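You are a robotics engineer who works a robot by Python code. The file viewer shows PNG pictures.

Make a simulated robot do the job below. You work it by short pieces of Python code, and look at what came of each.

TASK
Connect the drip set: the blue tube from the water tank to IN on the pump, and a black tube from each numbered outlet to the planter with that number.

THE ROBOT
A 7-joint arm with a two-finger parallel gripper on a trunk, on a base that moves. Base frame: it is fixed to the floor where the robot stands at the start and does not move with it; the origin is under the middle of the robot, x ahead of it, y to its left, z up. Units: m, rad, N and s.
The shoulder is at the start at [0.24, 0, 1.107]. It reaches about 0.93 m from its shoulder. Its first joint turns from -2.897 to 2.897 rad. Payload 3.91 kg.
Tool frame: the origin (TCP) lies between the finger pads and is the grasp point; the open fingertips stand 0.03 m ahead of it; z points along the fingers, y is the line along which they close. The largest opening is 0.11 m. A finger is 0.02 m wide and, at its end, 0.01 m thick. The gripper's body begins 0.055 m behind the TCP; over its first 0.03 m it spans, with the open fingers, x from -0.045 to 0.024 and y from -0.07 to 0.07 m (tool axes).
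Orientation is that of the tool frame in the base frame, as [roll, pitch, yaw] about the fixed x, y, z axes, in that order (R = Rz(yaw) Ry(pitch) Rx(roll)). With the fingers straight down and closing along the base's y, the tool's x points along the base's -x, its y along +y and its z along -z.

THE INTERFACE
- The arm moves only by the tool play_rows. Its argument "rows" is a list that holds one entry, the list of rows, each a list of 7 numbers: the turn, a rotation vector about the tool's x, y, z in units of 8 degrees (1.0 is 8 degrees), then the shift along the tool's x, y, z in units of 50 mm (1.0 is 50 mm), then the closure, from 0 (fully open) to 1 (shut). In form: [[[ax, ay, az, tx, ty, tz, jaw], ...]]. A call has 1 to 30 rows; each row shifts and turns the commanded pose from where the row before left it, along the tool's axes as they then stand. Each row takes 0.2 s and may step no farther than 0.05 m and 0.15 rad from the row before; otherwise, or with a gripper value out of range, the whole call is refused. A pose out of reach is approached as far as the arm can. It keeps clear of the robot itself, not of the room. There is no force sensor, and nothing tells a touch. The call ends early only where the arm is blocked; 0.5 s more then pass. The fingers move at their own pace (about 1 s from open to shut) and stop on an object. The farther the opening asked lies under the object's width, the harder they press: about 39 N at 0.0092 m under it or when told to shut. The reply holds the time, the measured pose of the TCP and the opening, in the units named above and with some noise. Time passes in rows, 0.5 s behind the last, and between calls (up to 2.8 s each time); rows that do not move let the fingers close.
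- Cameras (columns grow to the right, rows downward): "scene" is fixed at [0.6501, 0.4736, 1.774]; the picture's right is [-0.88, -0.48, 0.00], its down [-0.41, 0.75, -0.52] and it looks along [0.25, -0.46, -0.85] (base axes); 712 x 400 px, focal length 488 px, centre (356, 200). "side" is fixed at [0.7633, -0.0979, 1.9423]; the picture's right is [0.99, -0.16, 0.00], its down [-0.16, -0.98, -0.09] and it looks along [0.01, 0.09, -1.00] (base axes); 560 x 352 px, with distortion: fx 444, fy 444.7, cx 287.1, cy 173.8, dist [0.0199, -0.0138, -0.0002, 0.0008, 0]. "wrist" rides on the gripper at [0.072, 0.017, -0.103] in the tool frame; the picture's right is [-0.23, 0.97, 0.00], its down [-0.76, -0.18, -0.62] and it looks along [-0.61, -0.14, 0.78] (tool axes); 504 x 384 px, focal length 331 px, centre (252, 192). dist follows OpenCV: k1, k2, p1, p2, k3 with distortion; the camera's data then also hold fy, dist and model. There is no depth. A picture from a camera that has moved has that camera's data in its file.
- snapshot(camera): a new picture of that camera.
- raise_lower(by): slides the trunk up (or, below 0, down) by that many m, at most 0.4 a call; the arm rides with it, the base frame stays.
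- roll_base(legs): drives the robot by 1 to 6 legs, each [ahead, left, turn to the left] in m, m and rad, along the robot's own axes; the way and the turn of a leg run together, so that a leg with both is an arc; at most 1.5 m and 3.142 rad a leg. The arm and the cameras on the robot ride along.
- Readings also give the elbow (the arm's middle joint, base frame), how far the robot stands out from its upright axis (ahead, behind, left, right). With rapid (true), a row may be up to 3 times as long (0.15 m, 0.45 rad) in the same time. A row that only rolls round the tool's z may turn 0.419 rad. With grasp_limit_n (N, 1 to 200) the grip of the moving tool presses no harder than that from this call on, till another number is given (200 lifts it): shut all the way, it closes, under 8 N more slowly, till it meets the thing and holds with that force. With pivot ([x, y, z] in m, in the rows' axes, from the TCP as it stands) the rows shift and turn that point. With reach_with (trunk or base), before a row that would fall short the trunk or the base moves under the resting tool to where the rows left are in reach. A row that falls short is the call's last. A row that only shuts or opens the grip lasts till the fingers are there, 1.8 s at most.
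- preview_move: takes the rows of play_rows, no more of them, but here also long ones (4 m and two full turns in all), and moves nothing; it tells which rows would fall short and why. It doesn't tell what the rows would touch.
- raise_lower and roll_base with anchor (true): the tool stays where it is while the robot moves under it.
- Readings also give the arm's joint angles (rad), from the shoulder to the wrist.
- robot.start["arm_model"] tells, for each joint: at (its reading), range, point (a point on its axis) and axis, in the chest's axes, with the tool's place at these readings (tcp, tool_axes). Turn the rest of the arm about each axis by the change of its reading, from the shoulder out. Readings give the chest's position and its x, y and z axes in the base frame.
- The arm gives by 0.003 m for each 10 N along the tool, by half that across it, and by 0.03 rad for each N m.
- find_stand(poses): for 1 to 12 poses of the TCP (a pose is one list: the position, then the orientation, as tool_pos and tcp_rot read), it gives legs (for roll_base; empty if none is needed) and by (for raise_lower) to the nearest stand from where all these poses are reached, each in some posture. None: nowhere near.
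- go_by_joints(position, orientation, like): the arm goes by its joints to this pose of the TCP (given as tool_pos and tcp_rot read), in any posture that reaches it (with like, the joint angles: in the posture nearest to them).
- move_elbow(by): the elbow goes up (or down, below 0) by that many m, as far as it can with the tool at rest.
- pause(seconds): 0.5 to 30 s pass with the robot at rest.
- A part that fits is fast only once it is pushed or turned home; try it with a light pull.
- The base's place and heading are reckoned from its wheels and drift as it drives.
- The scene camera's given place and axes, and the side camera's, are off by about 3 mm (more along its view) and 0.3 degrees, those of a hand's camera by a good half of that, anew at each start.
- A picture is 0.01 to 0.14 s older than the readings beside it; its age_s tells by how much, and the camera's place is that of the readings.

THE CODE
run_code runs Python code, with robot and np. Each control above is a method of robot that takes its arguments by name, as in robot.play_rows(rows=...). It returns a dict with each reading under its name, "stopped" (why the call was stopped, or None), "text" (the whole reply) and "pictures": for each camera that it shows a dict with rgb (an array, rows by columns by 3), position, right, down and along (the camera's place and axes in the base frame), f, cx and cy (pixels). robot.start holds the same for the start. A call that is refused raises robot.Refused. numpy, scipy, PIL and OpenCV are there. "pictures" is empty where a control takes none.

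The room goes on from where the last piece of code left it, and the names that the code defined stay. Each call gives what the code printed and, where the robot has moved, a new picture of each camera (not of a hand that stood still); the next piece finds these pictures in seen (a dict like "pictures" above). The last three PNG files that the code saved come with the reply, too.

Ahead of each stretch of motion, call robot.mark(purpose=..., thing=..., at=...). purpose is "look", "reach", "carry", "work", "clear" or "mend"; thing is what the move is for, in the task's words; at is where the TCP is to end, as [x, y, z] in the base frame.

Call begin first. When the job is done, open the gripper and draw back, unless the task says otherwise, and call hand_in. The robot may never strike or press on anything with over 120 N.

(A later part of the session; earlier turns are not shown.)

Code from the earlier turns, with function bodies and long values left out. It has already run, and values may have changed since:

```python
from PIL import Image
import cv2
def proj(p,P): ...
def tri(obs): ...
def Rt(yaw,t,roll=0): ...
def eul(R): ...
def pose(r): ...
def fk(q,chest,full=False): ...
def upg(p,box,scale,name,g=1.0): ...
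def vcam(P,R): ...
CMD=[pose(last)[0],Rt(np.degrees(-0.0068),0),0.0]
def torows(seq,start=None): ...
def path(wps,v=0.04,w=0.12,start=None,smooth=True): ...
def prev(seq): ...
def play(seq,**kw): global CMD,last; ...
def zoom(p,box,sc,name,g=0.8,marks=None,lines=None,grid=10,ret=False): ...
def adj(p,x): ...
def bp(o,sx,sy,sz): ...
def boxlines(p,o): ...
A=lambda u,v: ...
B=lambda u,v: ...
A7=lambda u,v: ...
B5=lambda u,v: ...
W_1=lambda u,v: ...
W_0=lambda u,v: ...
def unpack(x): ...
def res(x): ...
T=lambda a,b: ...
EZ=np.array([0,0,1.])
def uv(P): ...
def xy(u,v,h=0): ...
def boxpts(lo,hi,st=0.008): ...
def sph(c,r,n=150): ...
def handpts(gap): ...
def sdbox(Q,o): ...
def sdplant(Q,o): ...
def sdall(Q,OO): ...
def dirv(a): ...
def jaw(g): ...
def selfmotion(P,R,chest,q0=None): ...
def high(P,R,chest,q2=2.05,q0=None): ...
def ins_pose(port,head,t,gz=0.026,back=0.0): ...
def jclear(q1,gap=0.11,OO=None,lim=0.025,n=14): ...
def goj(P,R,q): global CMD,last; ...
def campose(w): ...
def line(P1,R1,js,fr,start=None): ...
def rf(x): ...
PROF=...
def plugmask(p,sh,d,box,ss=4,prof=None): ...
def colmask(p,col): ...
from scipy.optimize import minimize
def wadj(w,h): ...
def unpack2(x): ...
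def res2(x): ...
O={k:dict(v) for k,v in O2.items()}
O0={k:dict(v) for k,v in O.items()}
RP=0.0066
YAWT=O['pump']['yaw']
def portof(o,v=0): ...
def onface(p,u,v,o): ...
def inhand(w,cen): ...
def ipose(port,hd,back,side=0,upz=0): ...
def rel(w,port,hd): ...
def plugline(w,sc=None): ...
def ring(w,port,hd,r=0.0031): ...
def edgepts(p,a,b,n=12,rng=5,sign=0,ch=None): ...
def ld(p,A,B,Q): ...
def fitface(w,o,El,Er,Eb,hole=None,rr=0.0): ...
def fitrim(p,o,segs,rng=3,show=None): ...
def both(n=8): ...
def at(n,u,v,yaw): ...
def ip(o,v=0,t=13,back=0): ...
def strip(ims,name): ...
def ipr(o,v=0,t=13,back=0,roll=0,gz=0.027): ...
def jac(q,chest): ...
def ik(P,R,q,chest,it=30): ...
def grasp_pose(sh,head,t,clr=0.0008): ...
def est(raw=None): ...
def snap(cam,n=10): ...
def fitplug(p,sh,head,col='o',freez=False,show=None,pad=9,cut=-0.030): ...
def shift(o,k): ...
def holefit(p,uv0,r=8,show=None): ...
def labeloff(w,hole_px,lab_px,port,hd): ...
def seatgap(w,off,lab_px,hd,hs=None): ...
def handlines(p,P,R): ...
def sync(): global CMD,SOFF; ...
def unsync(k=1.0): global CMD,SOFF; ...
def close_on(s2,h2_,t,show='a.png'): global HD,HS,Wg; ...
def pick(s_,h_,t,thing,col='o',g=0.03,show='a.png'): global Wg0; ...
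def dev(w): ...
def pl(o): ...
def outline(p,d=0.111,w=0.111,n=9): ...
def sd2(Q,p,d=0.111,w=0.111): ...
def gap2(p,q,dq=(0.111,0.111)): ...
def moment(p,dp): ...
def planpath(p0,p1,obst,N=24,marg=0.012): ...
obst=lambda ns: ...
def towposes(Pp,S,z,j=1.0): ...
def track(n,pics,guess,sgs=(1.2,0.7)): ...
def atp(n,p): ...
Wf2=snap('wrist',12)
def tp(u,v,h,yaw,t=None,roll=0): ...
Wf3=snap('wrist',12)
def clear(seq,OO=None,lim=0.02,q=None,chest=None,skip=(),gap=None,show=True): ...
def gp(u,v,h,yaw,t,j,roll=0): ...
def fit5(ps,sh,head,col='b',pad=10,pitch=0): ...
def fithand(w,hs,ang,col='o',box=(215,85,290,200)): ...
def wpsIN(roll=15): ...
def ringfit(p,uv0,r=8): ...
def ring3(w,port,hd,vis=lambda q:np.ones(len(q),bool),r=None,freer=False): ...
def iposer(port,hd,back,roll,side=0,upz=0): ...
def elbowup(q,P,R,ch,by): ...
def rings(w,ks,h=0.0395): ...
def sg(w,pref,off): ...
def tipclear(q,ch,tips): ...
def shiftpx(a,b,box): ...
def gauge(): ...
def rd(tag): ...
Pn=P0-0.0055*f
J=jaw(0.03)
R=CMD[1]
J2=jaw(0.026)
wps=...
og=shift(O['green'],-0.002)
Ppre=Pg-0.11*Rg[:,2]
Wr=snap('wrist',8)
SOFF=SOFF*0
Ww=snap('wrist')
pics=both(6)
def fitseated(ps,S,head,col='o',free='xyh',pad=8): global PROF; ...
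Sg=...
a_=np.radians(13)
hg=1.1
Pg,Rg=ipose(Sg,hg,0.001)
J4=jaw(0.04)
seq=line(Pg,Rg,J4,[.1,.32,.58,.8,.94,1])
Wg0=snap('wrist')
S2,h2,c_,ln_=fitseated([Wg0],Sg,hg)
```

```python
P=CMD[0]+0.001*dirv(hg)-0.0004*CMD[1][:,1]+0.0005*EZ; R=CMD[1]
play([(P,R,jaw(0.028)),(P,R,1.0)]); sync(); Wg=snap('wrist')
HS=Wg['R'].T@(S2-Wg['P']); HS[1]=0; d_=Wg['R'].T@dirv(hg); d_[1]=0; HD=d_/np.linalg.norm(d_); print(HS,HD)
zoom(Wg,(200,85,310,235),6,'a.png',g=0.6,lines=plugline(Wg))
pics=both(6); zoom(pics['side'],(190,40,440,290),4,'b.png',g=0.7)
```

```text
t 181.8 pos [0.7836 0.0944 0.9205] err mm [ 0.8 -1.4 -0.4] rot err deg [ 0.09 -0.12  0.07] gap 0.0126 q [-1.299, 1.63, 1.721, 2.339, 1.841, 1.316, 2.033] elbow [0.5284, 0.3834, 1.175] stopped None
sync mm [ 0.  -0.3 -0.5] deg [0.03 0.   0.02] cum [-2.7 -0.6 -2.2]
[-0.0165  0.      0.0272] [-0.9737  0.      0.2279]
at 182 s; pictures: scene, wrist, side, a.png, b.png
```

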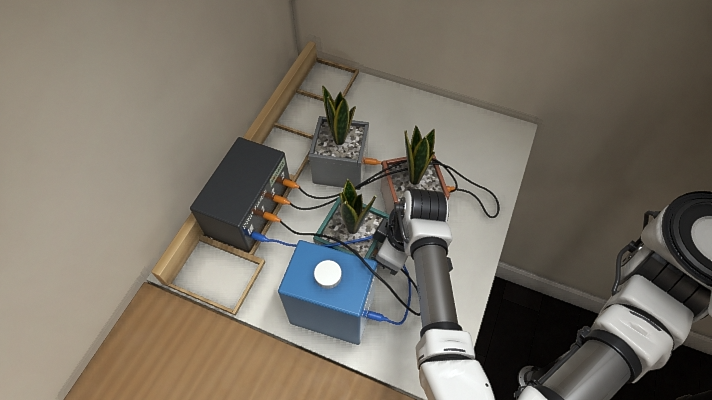

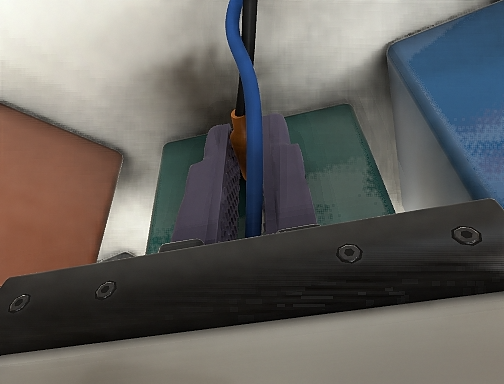

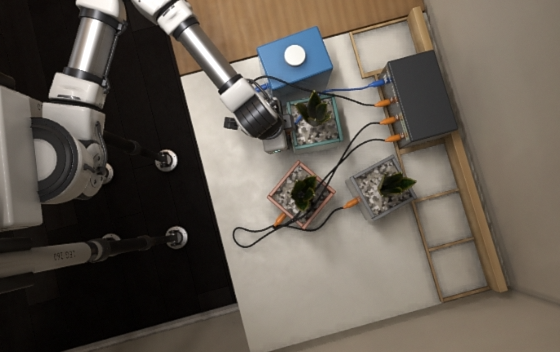

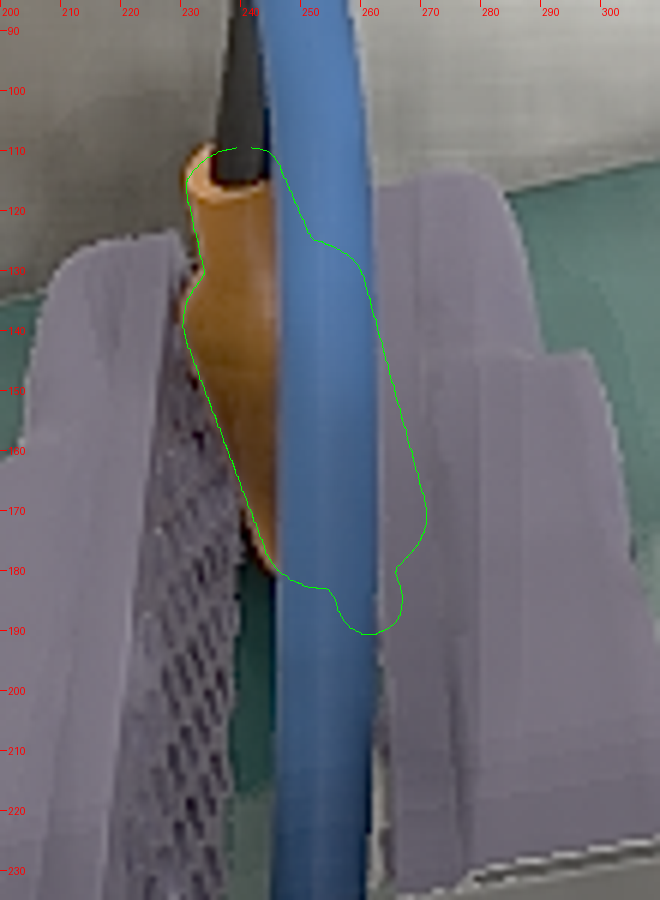

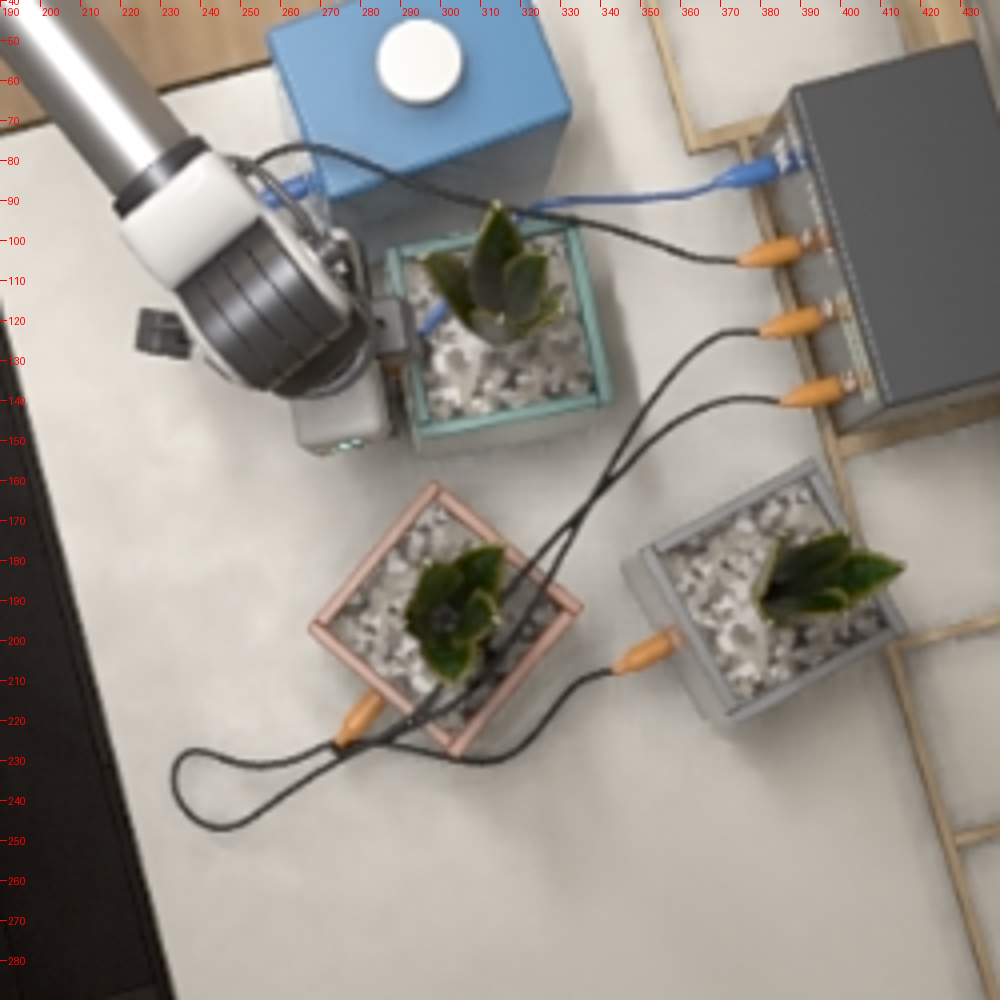

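```python
S=Wg['P']+Wg['R']@HS
p0=pl(O['green']); p0[2]=np.radians(hg)-YAWT; p1=np.array([-0.118,0.007,np.radians(-4.0)]); print(p0*[1,1,57.3],np.hypot(*(p1[:2]-pl(O0['green'])[:2])))
Pp=np.array([p0+(p1-p0)*k for k in (0,.04,.15,.32,.5,.68,.84,.95,1)])
TP=towposes(Pp,S,S[2]); print(TP[0][0]-CMD[0])
OO=dict(O); 
for i in (2,4,6,8):
    OO['green']=atp('green',Pp[i]); clear([TP[i]],OO=OO,gap=.013,lim=.02)
robot.mark(purpose="carry",thing="planter 1 back to its place",at=TP[-1][0].tolist())
play(TP[1:]); We=snap('wrist'); print(gauge(),uv(We['P']+We['R']@HS))
pics=both(8); O['green']=track('green',pics,atp('green',p1)); zoom(pics['side'],(230,40,430,200),6,'a.png',g=0.7,lines=boxlines(pics['side'],O['green'])[1:2]); zoom(pics['scene'],(220,150,440,340),5,'b.png',g=0.7)
```

```text
[-0.1954  0.0055 -4.5941] 0.04455797485660734
socket in planter frame [-0.0559  0.0015]
[-0.      0.0001  0.    ]
clear mm: {'rail-tank': (12, 0), 'boss-green': (20, 0), 'housing-tank': (14, 0), 'fingers-green': (8, 0)} ik 0.0002 q [-1.27  1.63  1.72  2.3   1.83  1.31  2.05] max q4,q7 2.3 2.05 elbow [0.5348 0.383  1.1744]
clear mm: {'rail-tank': (9, 0), 'boss-green': (20, 0), 'housing-tank': (11, 0), 'fingers-green': (8, 0)} ik 0.0 q [-1.23  1.62  1.71  2.22  1.82  1.31  2.09] max q4,q7 2.22 2.09 elbow [0.5494 0.3766 1.173 ]
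clear mm: {'rail-tank': (11, 0), 'boss-green': (20, 0), 'housing-tank': (12, 0), 'fingers-green': (8, 0)} ik 0.0 q [-1.18  1.62  1.71  2.13  1.8   1.3   2.13] max q4,q7 2.13 2.13 elbow [0.5637 0.3695 1.1716]
clear mm: {'rail-tank': (12, 0), 'boss-green': (20, 0), 'housing-tank': (13, 0), 'fingers-green': (8, 0)} ik 0.0 q [-1.16  1.62  1.71  2.09  1.79  1.3   2.15] max q4,q7 2.09 2.15 elbow [0.5704 0.3659 1.1709]
t 183.8 pos [0.8596 0.1018 0.9192] err mm [-0.1 -2.  -1.1] rot err deg [ 0.19  0.51 -0.24] gap 0.0126 q [-1.164, 1.625, 1.71, 2.082, 1.778, 1.3, 2.155] elbow [0.5733, 0.3616, 1.175] stopped None
-0.7 [-0.1739  0.0102  0.0394]
green uv [-0.1197  0.0055] yaw(table) -4.5 moved mm 45.6 turned -2.2 match 0.54
at 184 s; pictures: scene, wrist, side, a.png, b.png
```

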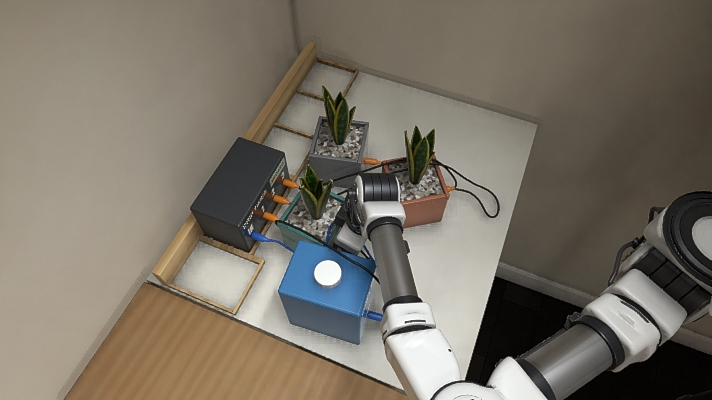

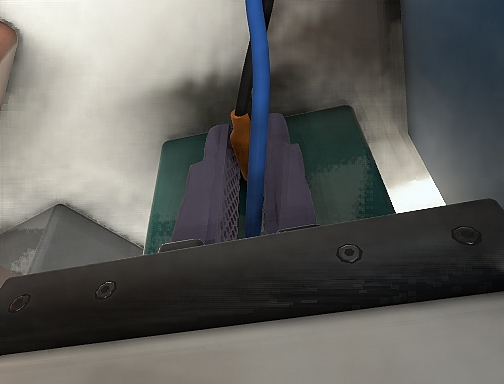

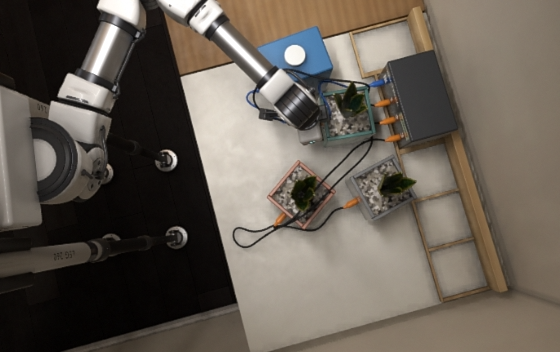

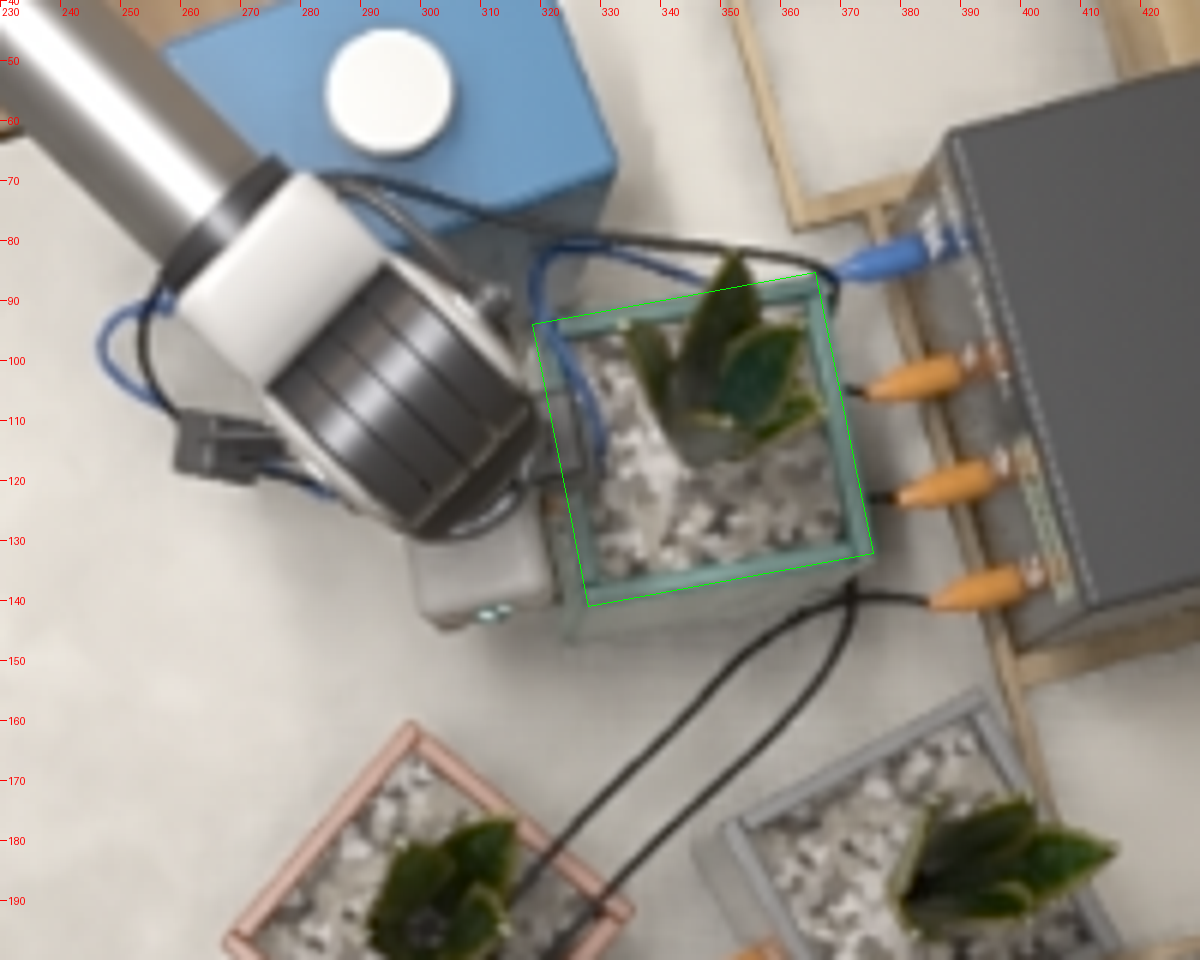

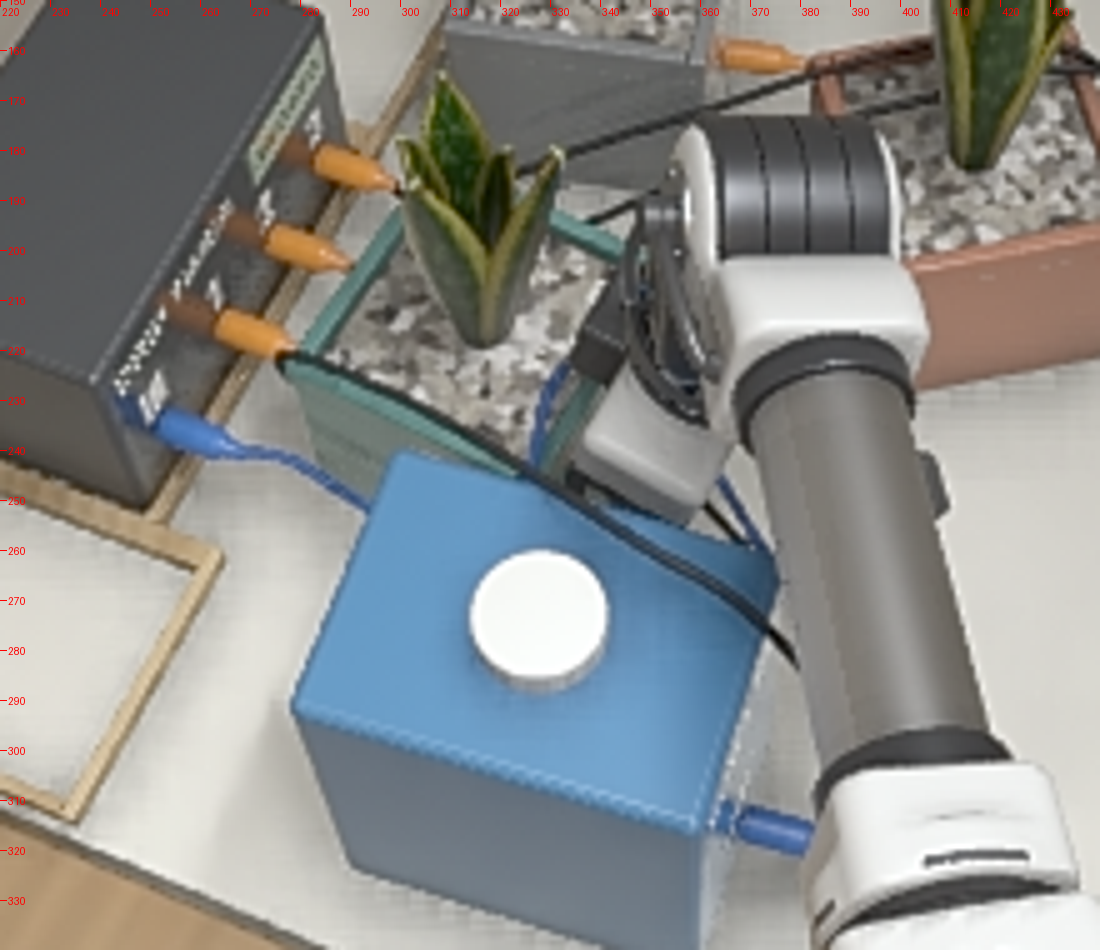

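```python
og2=shift(O['green'],0.002); pg=pl(og2)
plugq=np.array([pg[0]-0.0735*np.cos(pg[2]),pg[1]-0.0735*np.sin(pg[2])+0.0005,pg[2]])
for cand in [(-0.243,-0.051,-8),(-0.2425,-0.0505,-8),(-0.241,-0.052,-5),(-0.245,-0.048,-12)]:
    p=np.array([cand[0],cand[1],np.radians(cand[2])]); print(cand,'moved',round(1e3*np.hypot(*(p[:2]-pl(O0['red'])[:2])),1),'gap green',round(1e3*gap2(p,pg),1),'gap plug',round(1e3*gap2(p,plugq,(0.036,0.0134)),1),'grey',round(1e3*gap2(p,pl(O['grey'])),1))
OO=dict(O,green=og2)
orr=shift(O['red'],-0.002); Pg,Rg=ipr(orr,0,13,0.001,0); Ppre=Pg-0.11*Rg[:,2]; print(uv(Pg),uv(Wf2['P']))
Pn=CMD[0]+0.002*dirv(hg); R=CMD[1]; J4=jaw(0.04); J=jaw(0.03)
wps=[(Pn-0.05*R[:,2],R,J4),gp(-0.215,0.008,0.15,-3,13,J4),gp(-0.29,-0.02,0.205,6,12,J4),gp(-0.36,-0.11,0.2,22,12,J),(Ppre,Rg,J)]
seq=[(Pn,R,1.0),(Pn,R,J4),(Pn,R,J4)]+path(wps,v=0.04,start=(Pn,R,J4)); print(len(seq)); q=clear(seq,OO=OO,gap=0.04,lim=0.03); prev(seq)
q=clear(line(Pg,Rg,J,[.3,.62,.87,1],start=seq[-1]),OO=OO,q=q,gap=.03,lim=.03)
```

```text
(-0.243, -0.051, -8) moved 43.7 gap green 6.2 gap plug 5.9 grey 48.2
(-0.2425, -0.0505, -8) moved 43.0 gap green 5.7 gap plug 5.3 grey 48.0
(-0.241, -0.052, -5) moved 43.2 gap green 6.9 gap plug 5.3 grey 44.5
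(-0.245, -0.048, -12) moved 42.7 gap green 4.9 gap plug 5.0 grey 53.9
[-0.3324 -0.1901  0.0658] [-0.3317 -0.1863  0.0664]
15
clear mm: {'rail-tank': (12, 3), 'rail-green': (20, 0), 'boss-green': (19, 0), 'boss-greenplant': (23, 3), 'housing-tank': (13, 3), 'fingers-green': (6, 0), 'boss-redplant': (23, 12)} ik 0.0001 q [-0.56  1.91  1.51  2.27  1.42  1.57  0.72] max q4,q7 2.44 2.15 elbow [0.701  0.199  1.2825]
15 rows: every row is in reach
clear mm: {'boss-redplant': (24, 3), 'fingers-red': (9, 3), 'forearm-redplant': (18, 3), 'rail-red': (25, 3), 'boss-red': (23, 3)} ik 0.0 q [-0.55  1.78  1.78  2.27  1.69  1.44  0.71] max q4,q7 2.28 0.72 elbow [0.7154 0.2035 1.2282]
at 184 s; pictures: scene, wrist, side
```

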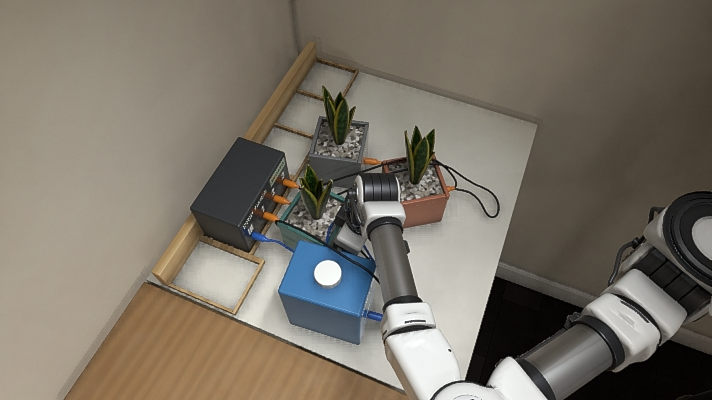

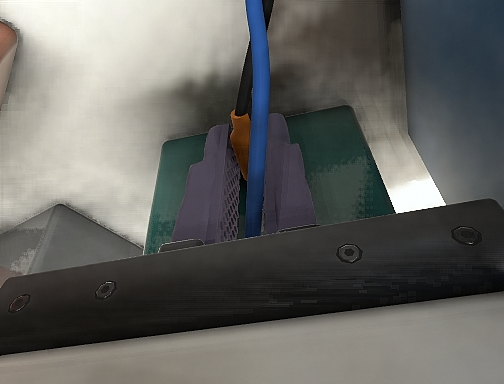

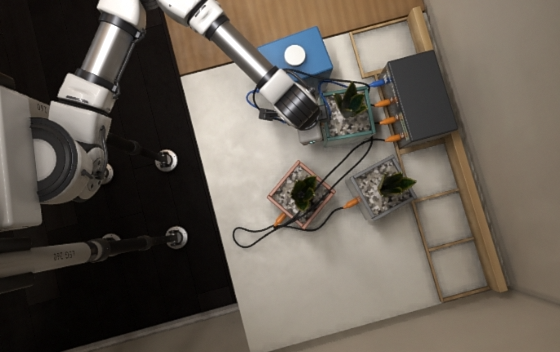

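```python
play(seq[:1]+seq[:1])
robot.mark(purpose="clear",thing="plug in planter 1",at=seq[5][0].tolist())
play(seq[1:3]); Wr=snap('wrist',8); zoom(Wr,(170,40,350,240),5,'c.png',g=.6); print(gauge())
play(seq[3:7]); Wr2=snap('wrist',6); zoom(Wr2,(0,0,504,280),2,'b.png',g=.6)
pics=both(6); zoom(pics['side'],(190,40,440,290),4,'a.png',g=0.7); seq_rest=seq[7:]
```

```text
t 184.2 pos [0.8617 0.1011 0.9205] err mm [-0.  -2.8  0.2] rot err deg [ 0.19  0.51 -0.24] gap 0.0126 q [-1.161, 1.625, 1.71, 2.077, 1.777, 1.3, 2.157] elbow [0.574, 0.3625, 1.173] stopped None
t 185.2 pos [0.8641 0.1017 0.9196] err mm [ 2.4 -2.2 -0.7] rot err deg [-0.04  0.11  0.05] gap 0.0397 q [-1.159, 1.623, 1.712, 2.072, 1.784, 1.293, 2.152] elbow [0.5727, 0.3626, 1.1731] stopped None
0.1
t 186.5 pos [0.8212 0.0884 1.0576] err mm [ 0.2 -1.4  1. ] rot err deg [-0.31  0.11 -0.08] gap 0.0397 q [-1.234, 1.792, 1.403, 2.183, 1.485, 1.466, 2.068] elbow [0.547, 0.3667, 1.2447] stopped None
at 186 s; pictures: scene, wrist, side, c.png, b.png, a.png
```

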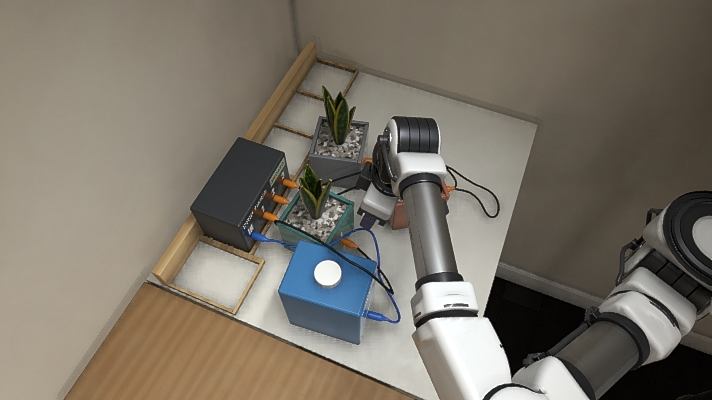

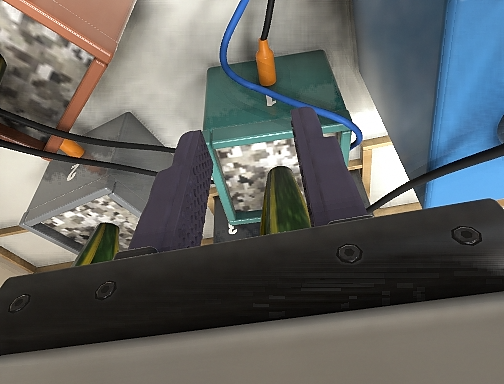

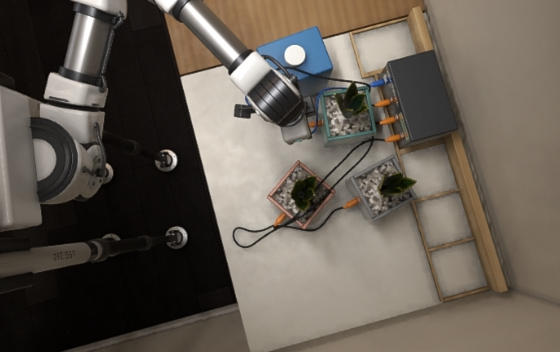

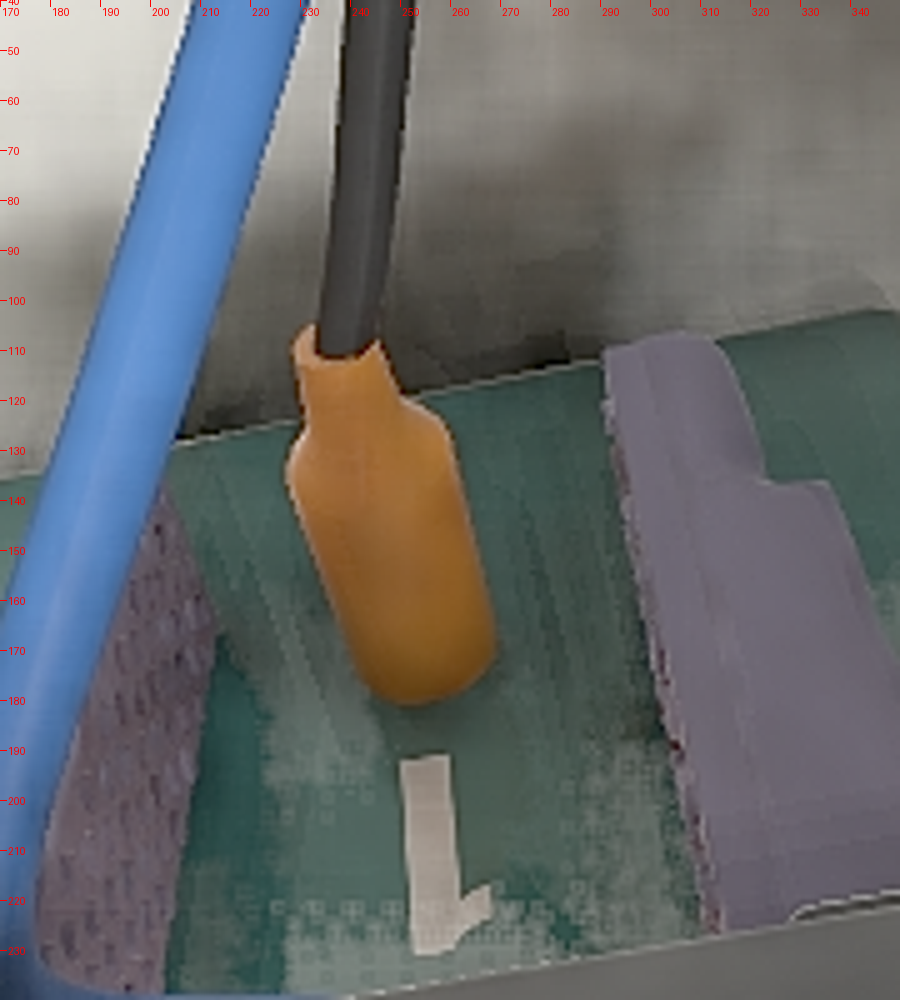

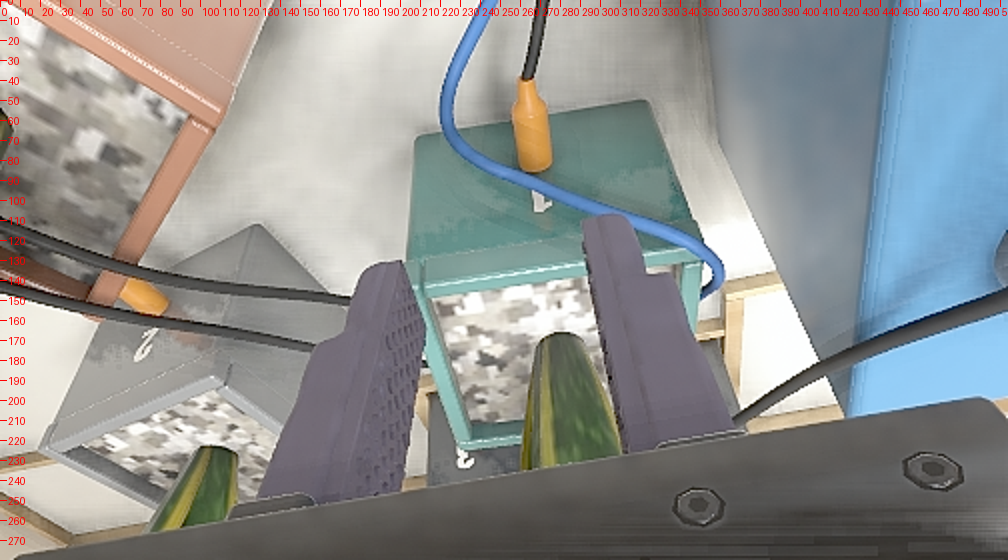

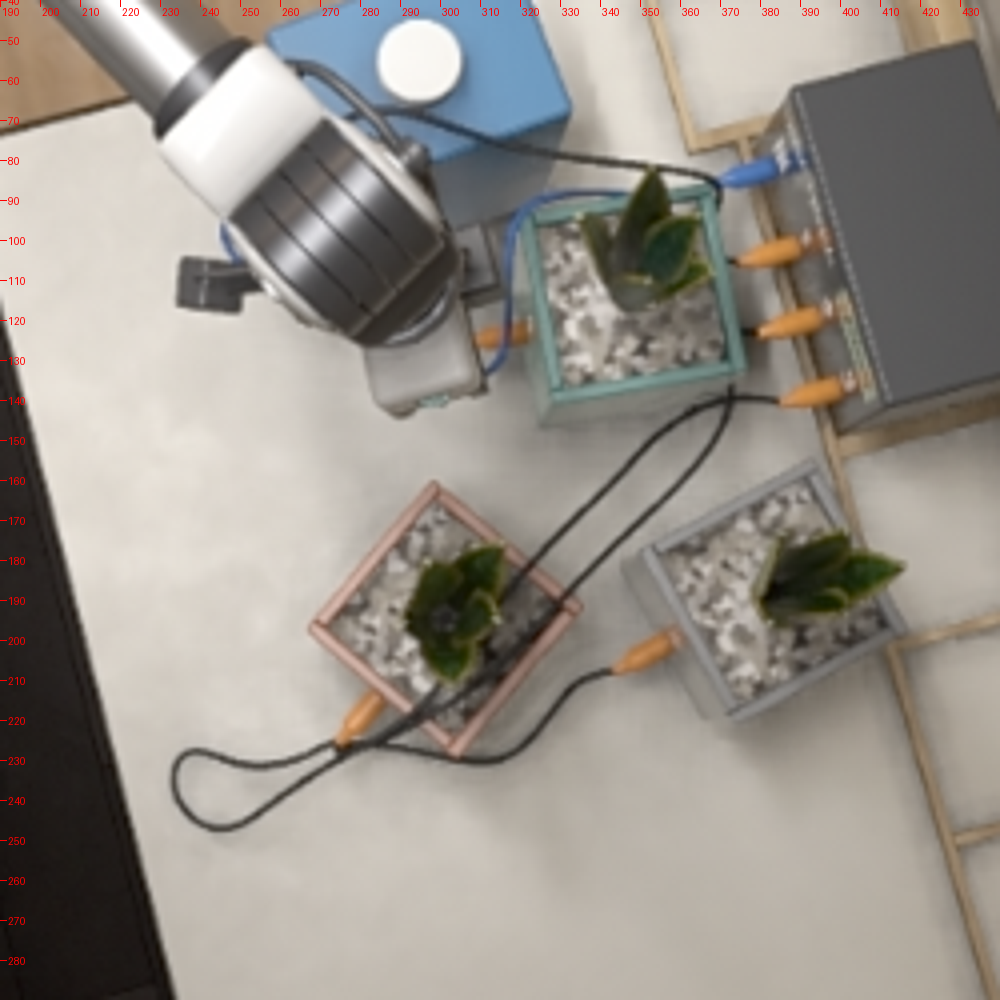

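```python
O['green']=track('green',pics,og2)
robot.mark(purpose="reach",thing="plug in planter 3, to slide the planter back to its place",at=Pg.tolist())
play(seq_rest); sync(); Ww=snap('wrist'); zoom(Ww,(100,0,420,260),4,'a.png',g=.6,marks=[proj(Ww,portof(orr))])
pics=both(8); O['green']=track('green',pics,O['green']); zoom(pics['side'],(190,40,440,290),4,'b.png',g=0.7); zoom(pics['scene'],(240,120,520,370),4,'c.png',g=0.7)
```

```text
green uv [-0.1181  0.0053] yaw(table) -4.3 moved mm 44.0 turned -2.1 match 0.66
t 188.7 pos [ 0.7276 -0.1321  1.0315] err mm [ 2.3 -3.3  0.4] rot err deg [-0.28  0.28  0.26] gap 0.0297 q [-0.564, 1.869, 1.494, 2.265, 1.436, 1.604, 0.719] elbow [0.7065, 0.1989, 1.2693] stopped None
sync mm [ 1.4 -2.7  0.4] deg [-0.25  0.34  0.21] cum [-1.4 -3.3 -1.8]
green uv [-0.1181  0.0053] yaw(table) -4.4 moved mm 44.0 turned -2.1 match 0.66
at 189 s; pictures: scene, wrist, side, a.png, b.png, c.png
```

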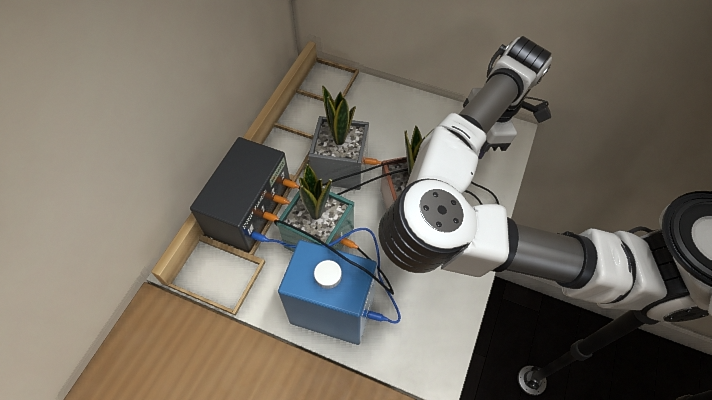

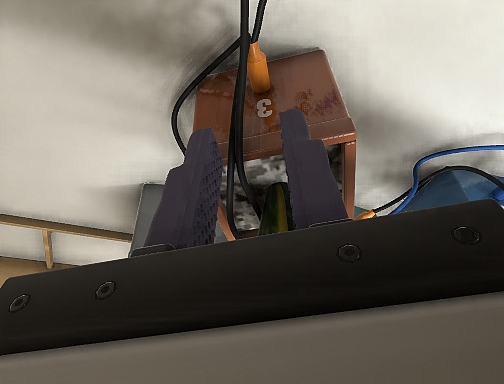

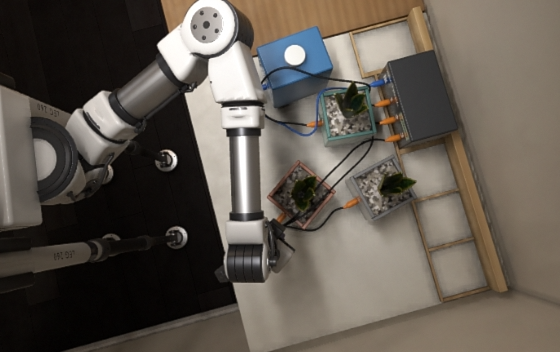

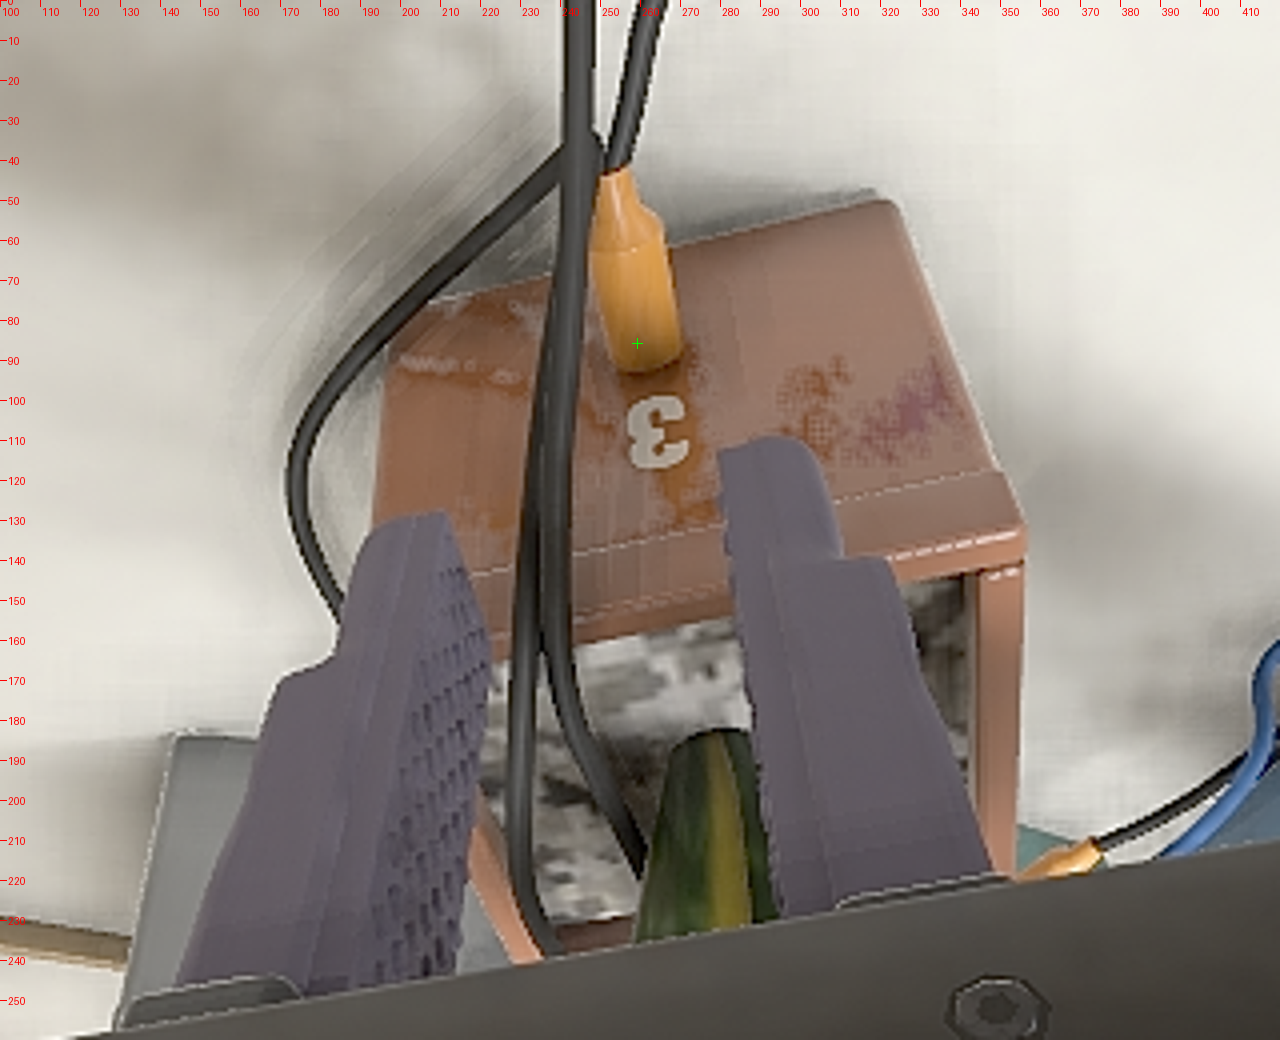

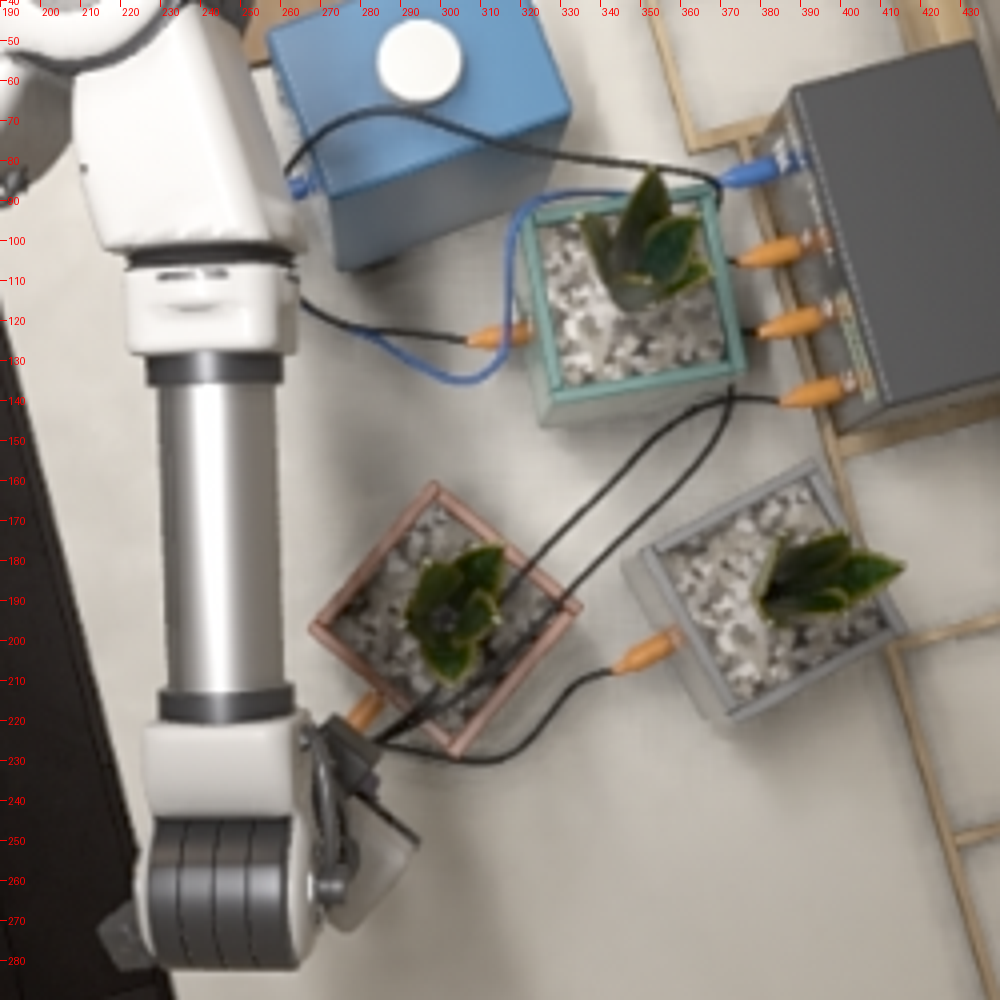

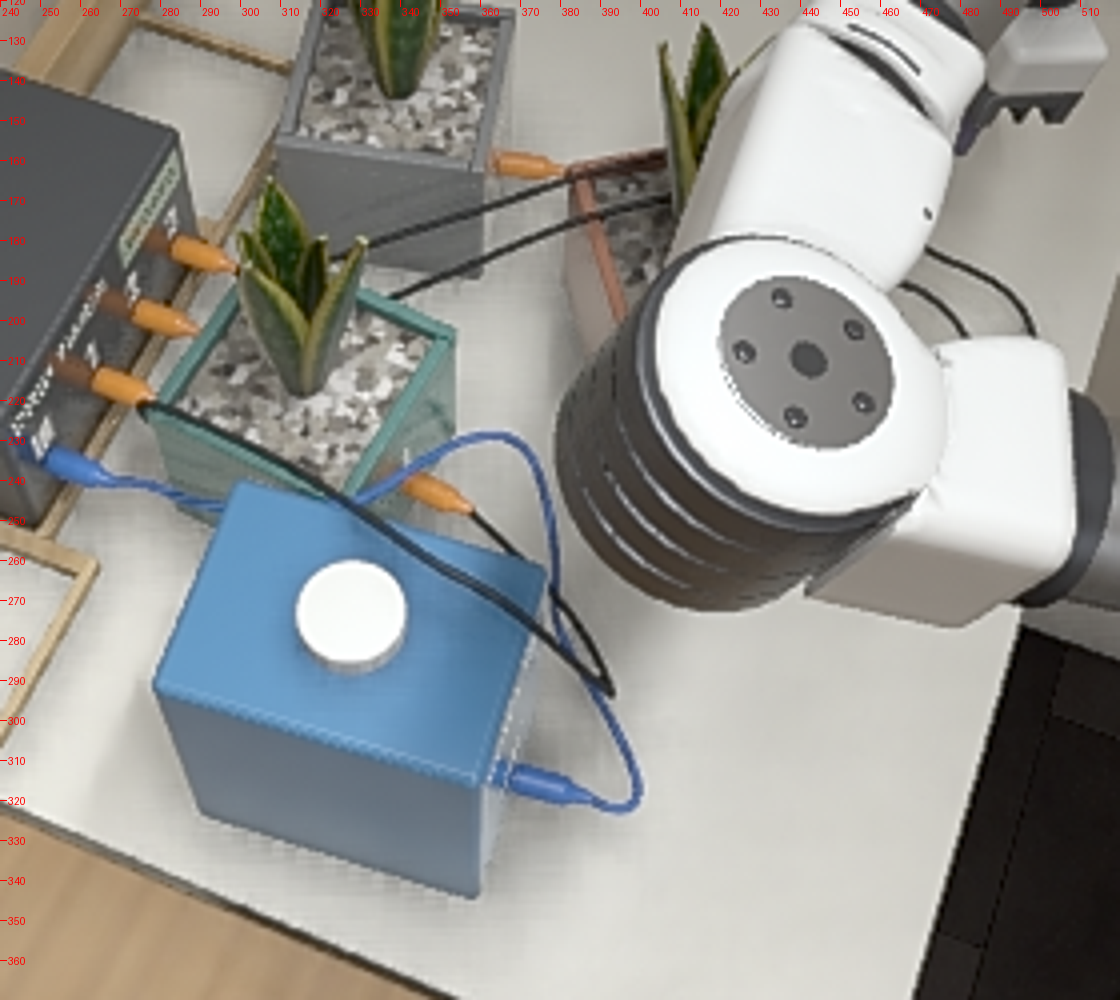

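```python
_cm=colmask
def colmask(p,col):
    if col!='y': return _cm(p,col)
    x=np.asarray(p['rgb'],float); R_,G_,B_=x[...,0],x[...,1],x[...,2]
    return np.clip(((G_-B_)/(G_+B_+10)-0.2)/0.12,0,1)*np.clip((G_/(R_+1)-0.44)/0.06,0,1)
Sr,hr_,c_,ln_=fitseated([Ww],portof(orr),40.7,col='y',free='xy'); print(Sr,uv(Sr),hr_,c_,uv(portof(orr)))
strip([zoom(Ww,(220,20,300,120),8,None,g=.6,lines=ln_,ret=True),Image.fromarray((255*colmask(Ww,'y')[20:120,220:300]).astype(np.uint8)).resize((640,800))],'a.png')
p0=pl(O['red']); p1=np.array([-0.2425,-0.0515,np.radians(-7)]); pg=pl(O['green']); plugq=np.array([pg[0]-0.0735*np.cos(pg[2]),pg[1]-0.0735*np.sin(pg[2])+0.0005,pg[2]])
print(np.hypot(*(p1[:2]-pl(O0['red'])[:2])),gap2(p1,pg),gap2(p1,plugq,(0.036,0.0134)))
PR2=planpath(p0,p1,obst(['green','grey','tank'])+[(plugq,(0.036,0.0134))])
```

```text
[ 0.7619 -0.0949  0.8977] [-0.3129 -0.1741  0.0395] 40.7 115.68235620856801 [-0.3139 -0.1771  0.0395]
0.04373176677450419 0.006268443057498581 0.005627238036782285
moment arm mm [-13. -11.  -9.  -7.  -5.  -3.  -3.  -2.  -2.  -9.  -7.   3.   4.   2.  -0.  -2.  -4.  -4.  -4.  -3.  -2.  -1.  -0.   0.]
gaps mm [array([75., 58., 42., 30., 21., 16., 12., 10.,  6.]), array([41., 22., 12., 12., 14., 18., 27., 37., 47.]), array([151., 139., 129., 122., 115., 108., 101.,  92.,  74.]), array([86., 70., 55., 43., 33., 25., 17., 11.,  6.])]
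[[-0.268 -0.145 34.982]
 [-0.253 -0.133 38.993]
 [-0.241 -0.122 39.832]
 [-0.235 -0.112 36.178]
 [-0.234 -0.102 28.914]
 [-0.237 -0.09  19.939]
 [-0.241 -0.077 10.718]
 [-0.243 -0.064  1.762]
 [-0.242 -0.051 -7.001]]
at 189 s; pictures: a.png
```

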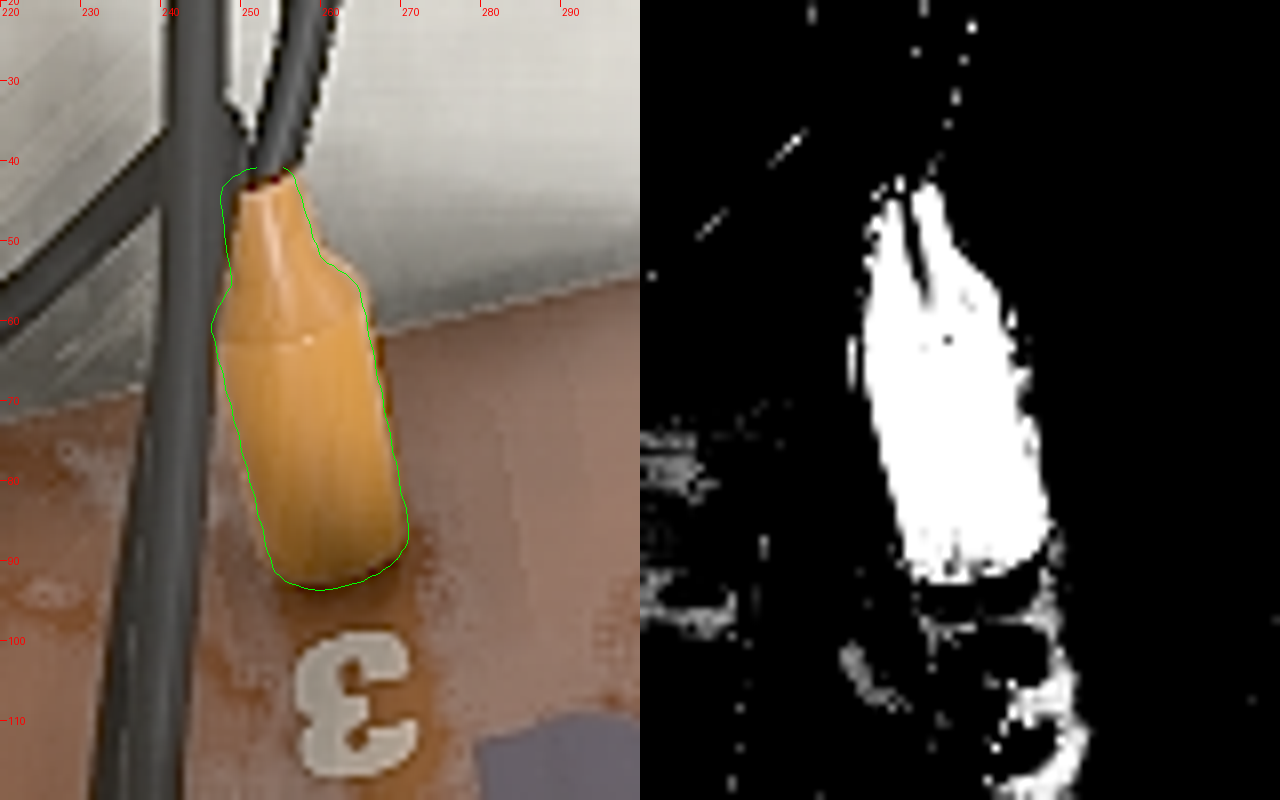

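```python
a_=np.radians(13); HD=np.array([-np.cos(a_),0,np.sin(a_)]); HS=np.array([-0.0158,0,0.0290]); hr_=39.8
unsync(0.3)
Pg,Rg=ipose(Sr,hr_,0.0015); J6=jaw(0.066)
seq=line(Pg,Rg,[jaw(.05)]+[J6]*6,[.04,.15,.35,.58,.8,.94,1]); clear(seq,gap=.066,lim=.03)
play(seq); sync(); Wg0=snap('wrist')
S2,h2,c_,ln_=fitseated([Wg0],Sr,hr_,col='y'); print(S2-Sr,h2,c_,'shoulder in tool',Wg0['R'].T@(S2-Wg0['P'])); zoom(Wg0,(130,20,370,260),4,'a.png',g=.6,lines=ln_)
```

```text
clear mm: {'boss-redplant': (23, 6), 'fingers-red': (6, 6), 'forearm-redplant': (16, 6), 'rail-red': (22, 6), 'boss-red': (21, 6)} ik 0.0001 q [-0.57  1.74  1.77  2.27  1.72  1.47  0.73] max q4,q7 2.28 0.73 elbow [0.7142 0.21   1.2157]
t 190.6 pos [ 0.7445 -0.1115  0.9229] err mm [ 0.6 -1.6  0.5] rot err deg [ 0.05 -0.11 -0.07] gap 0.0658 q [-0.576, 1.733, 1.768, 2.272, 1.73, 1.485, 0.73] elbow [0.7165, 0.2072, 1.2122] stopped None
sync mm [ 0.9 -0.5  0.2] deg [ 0.04 -0.09  0.03] cum [-0.  -2.8 -1. ]
[0.0008 0.0008 0.    ] 39.83020691359003 394.235768255973 shoulder in tool [-0.0178  0.0011  0.0297]
at 191 s; pictures: scene, wrist, side, a.png
```

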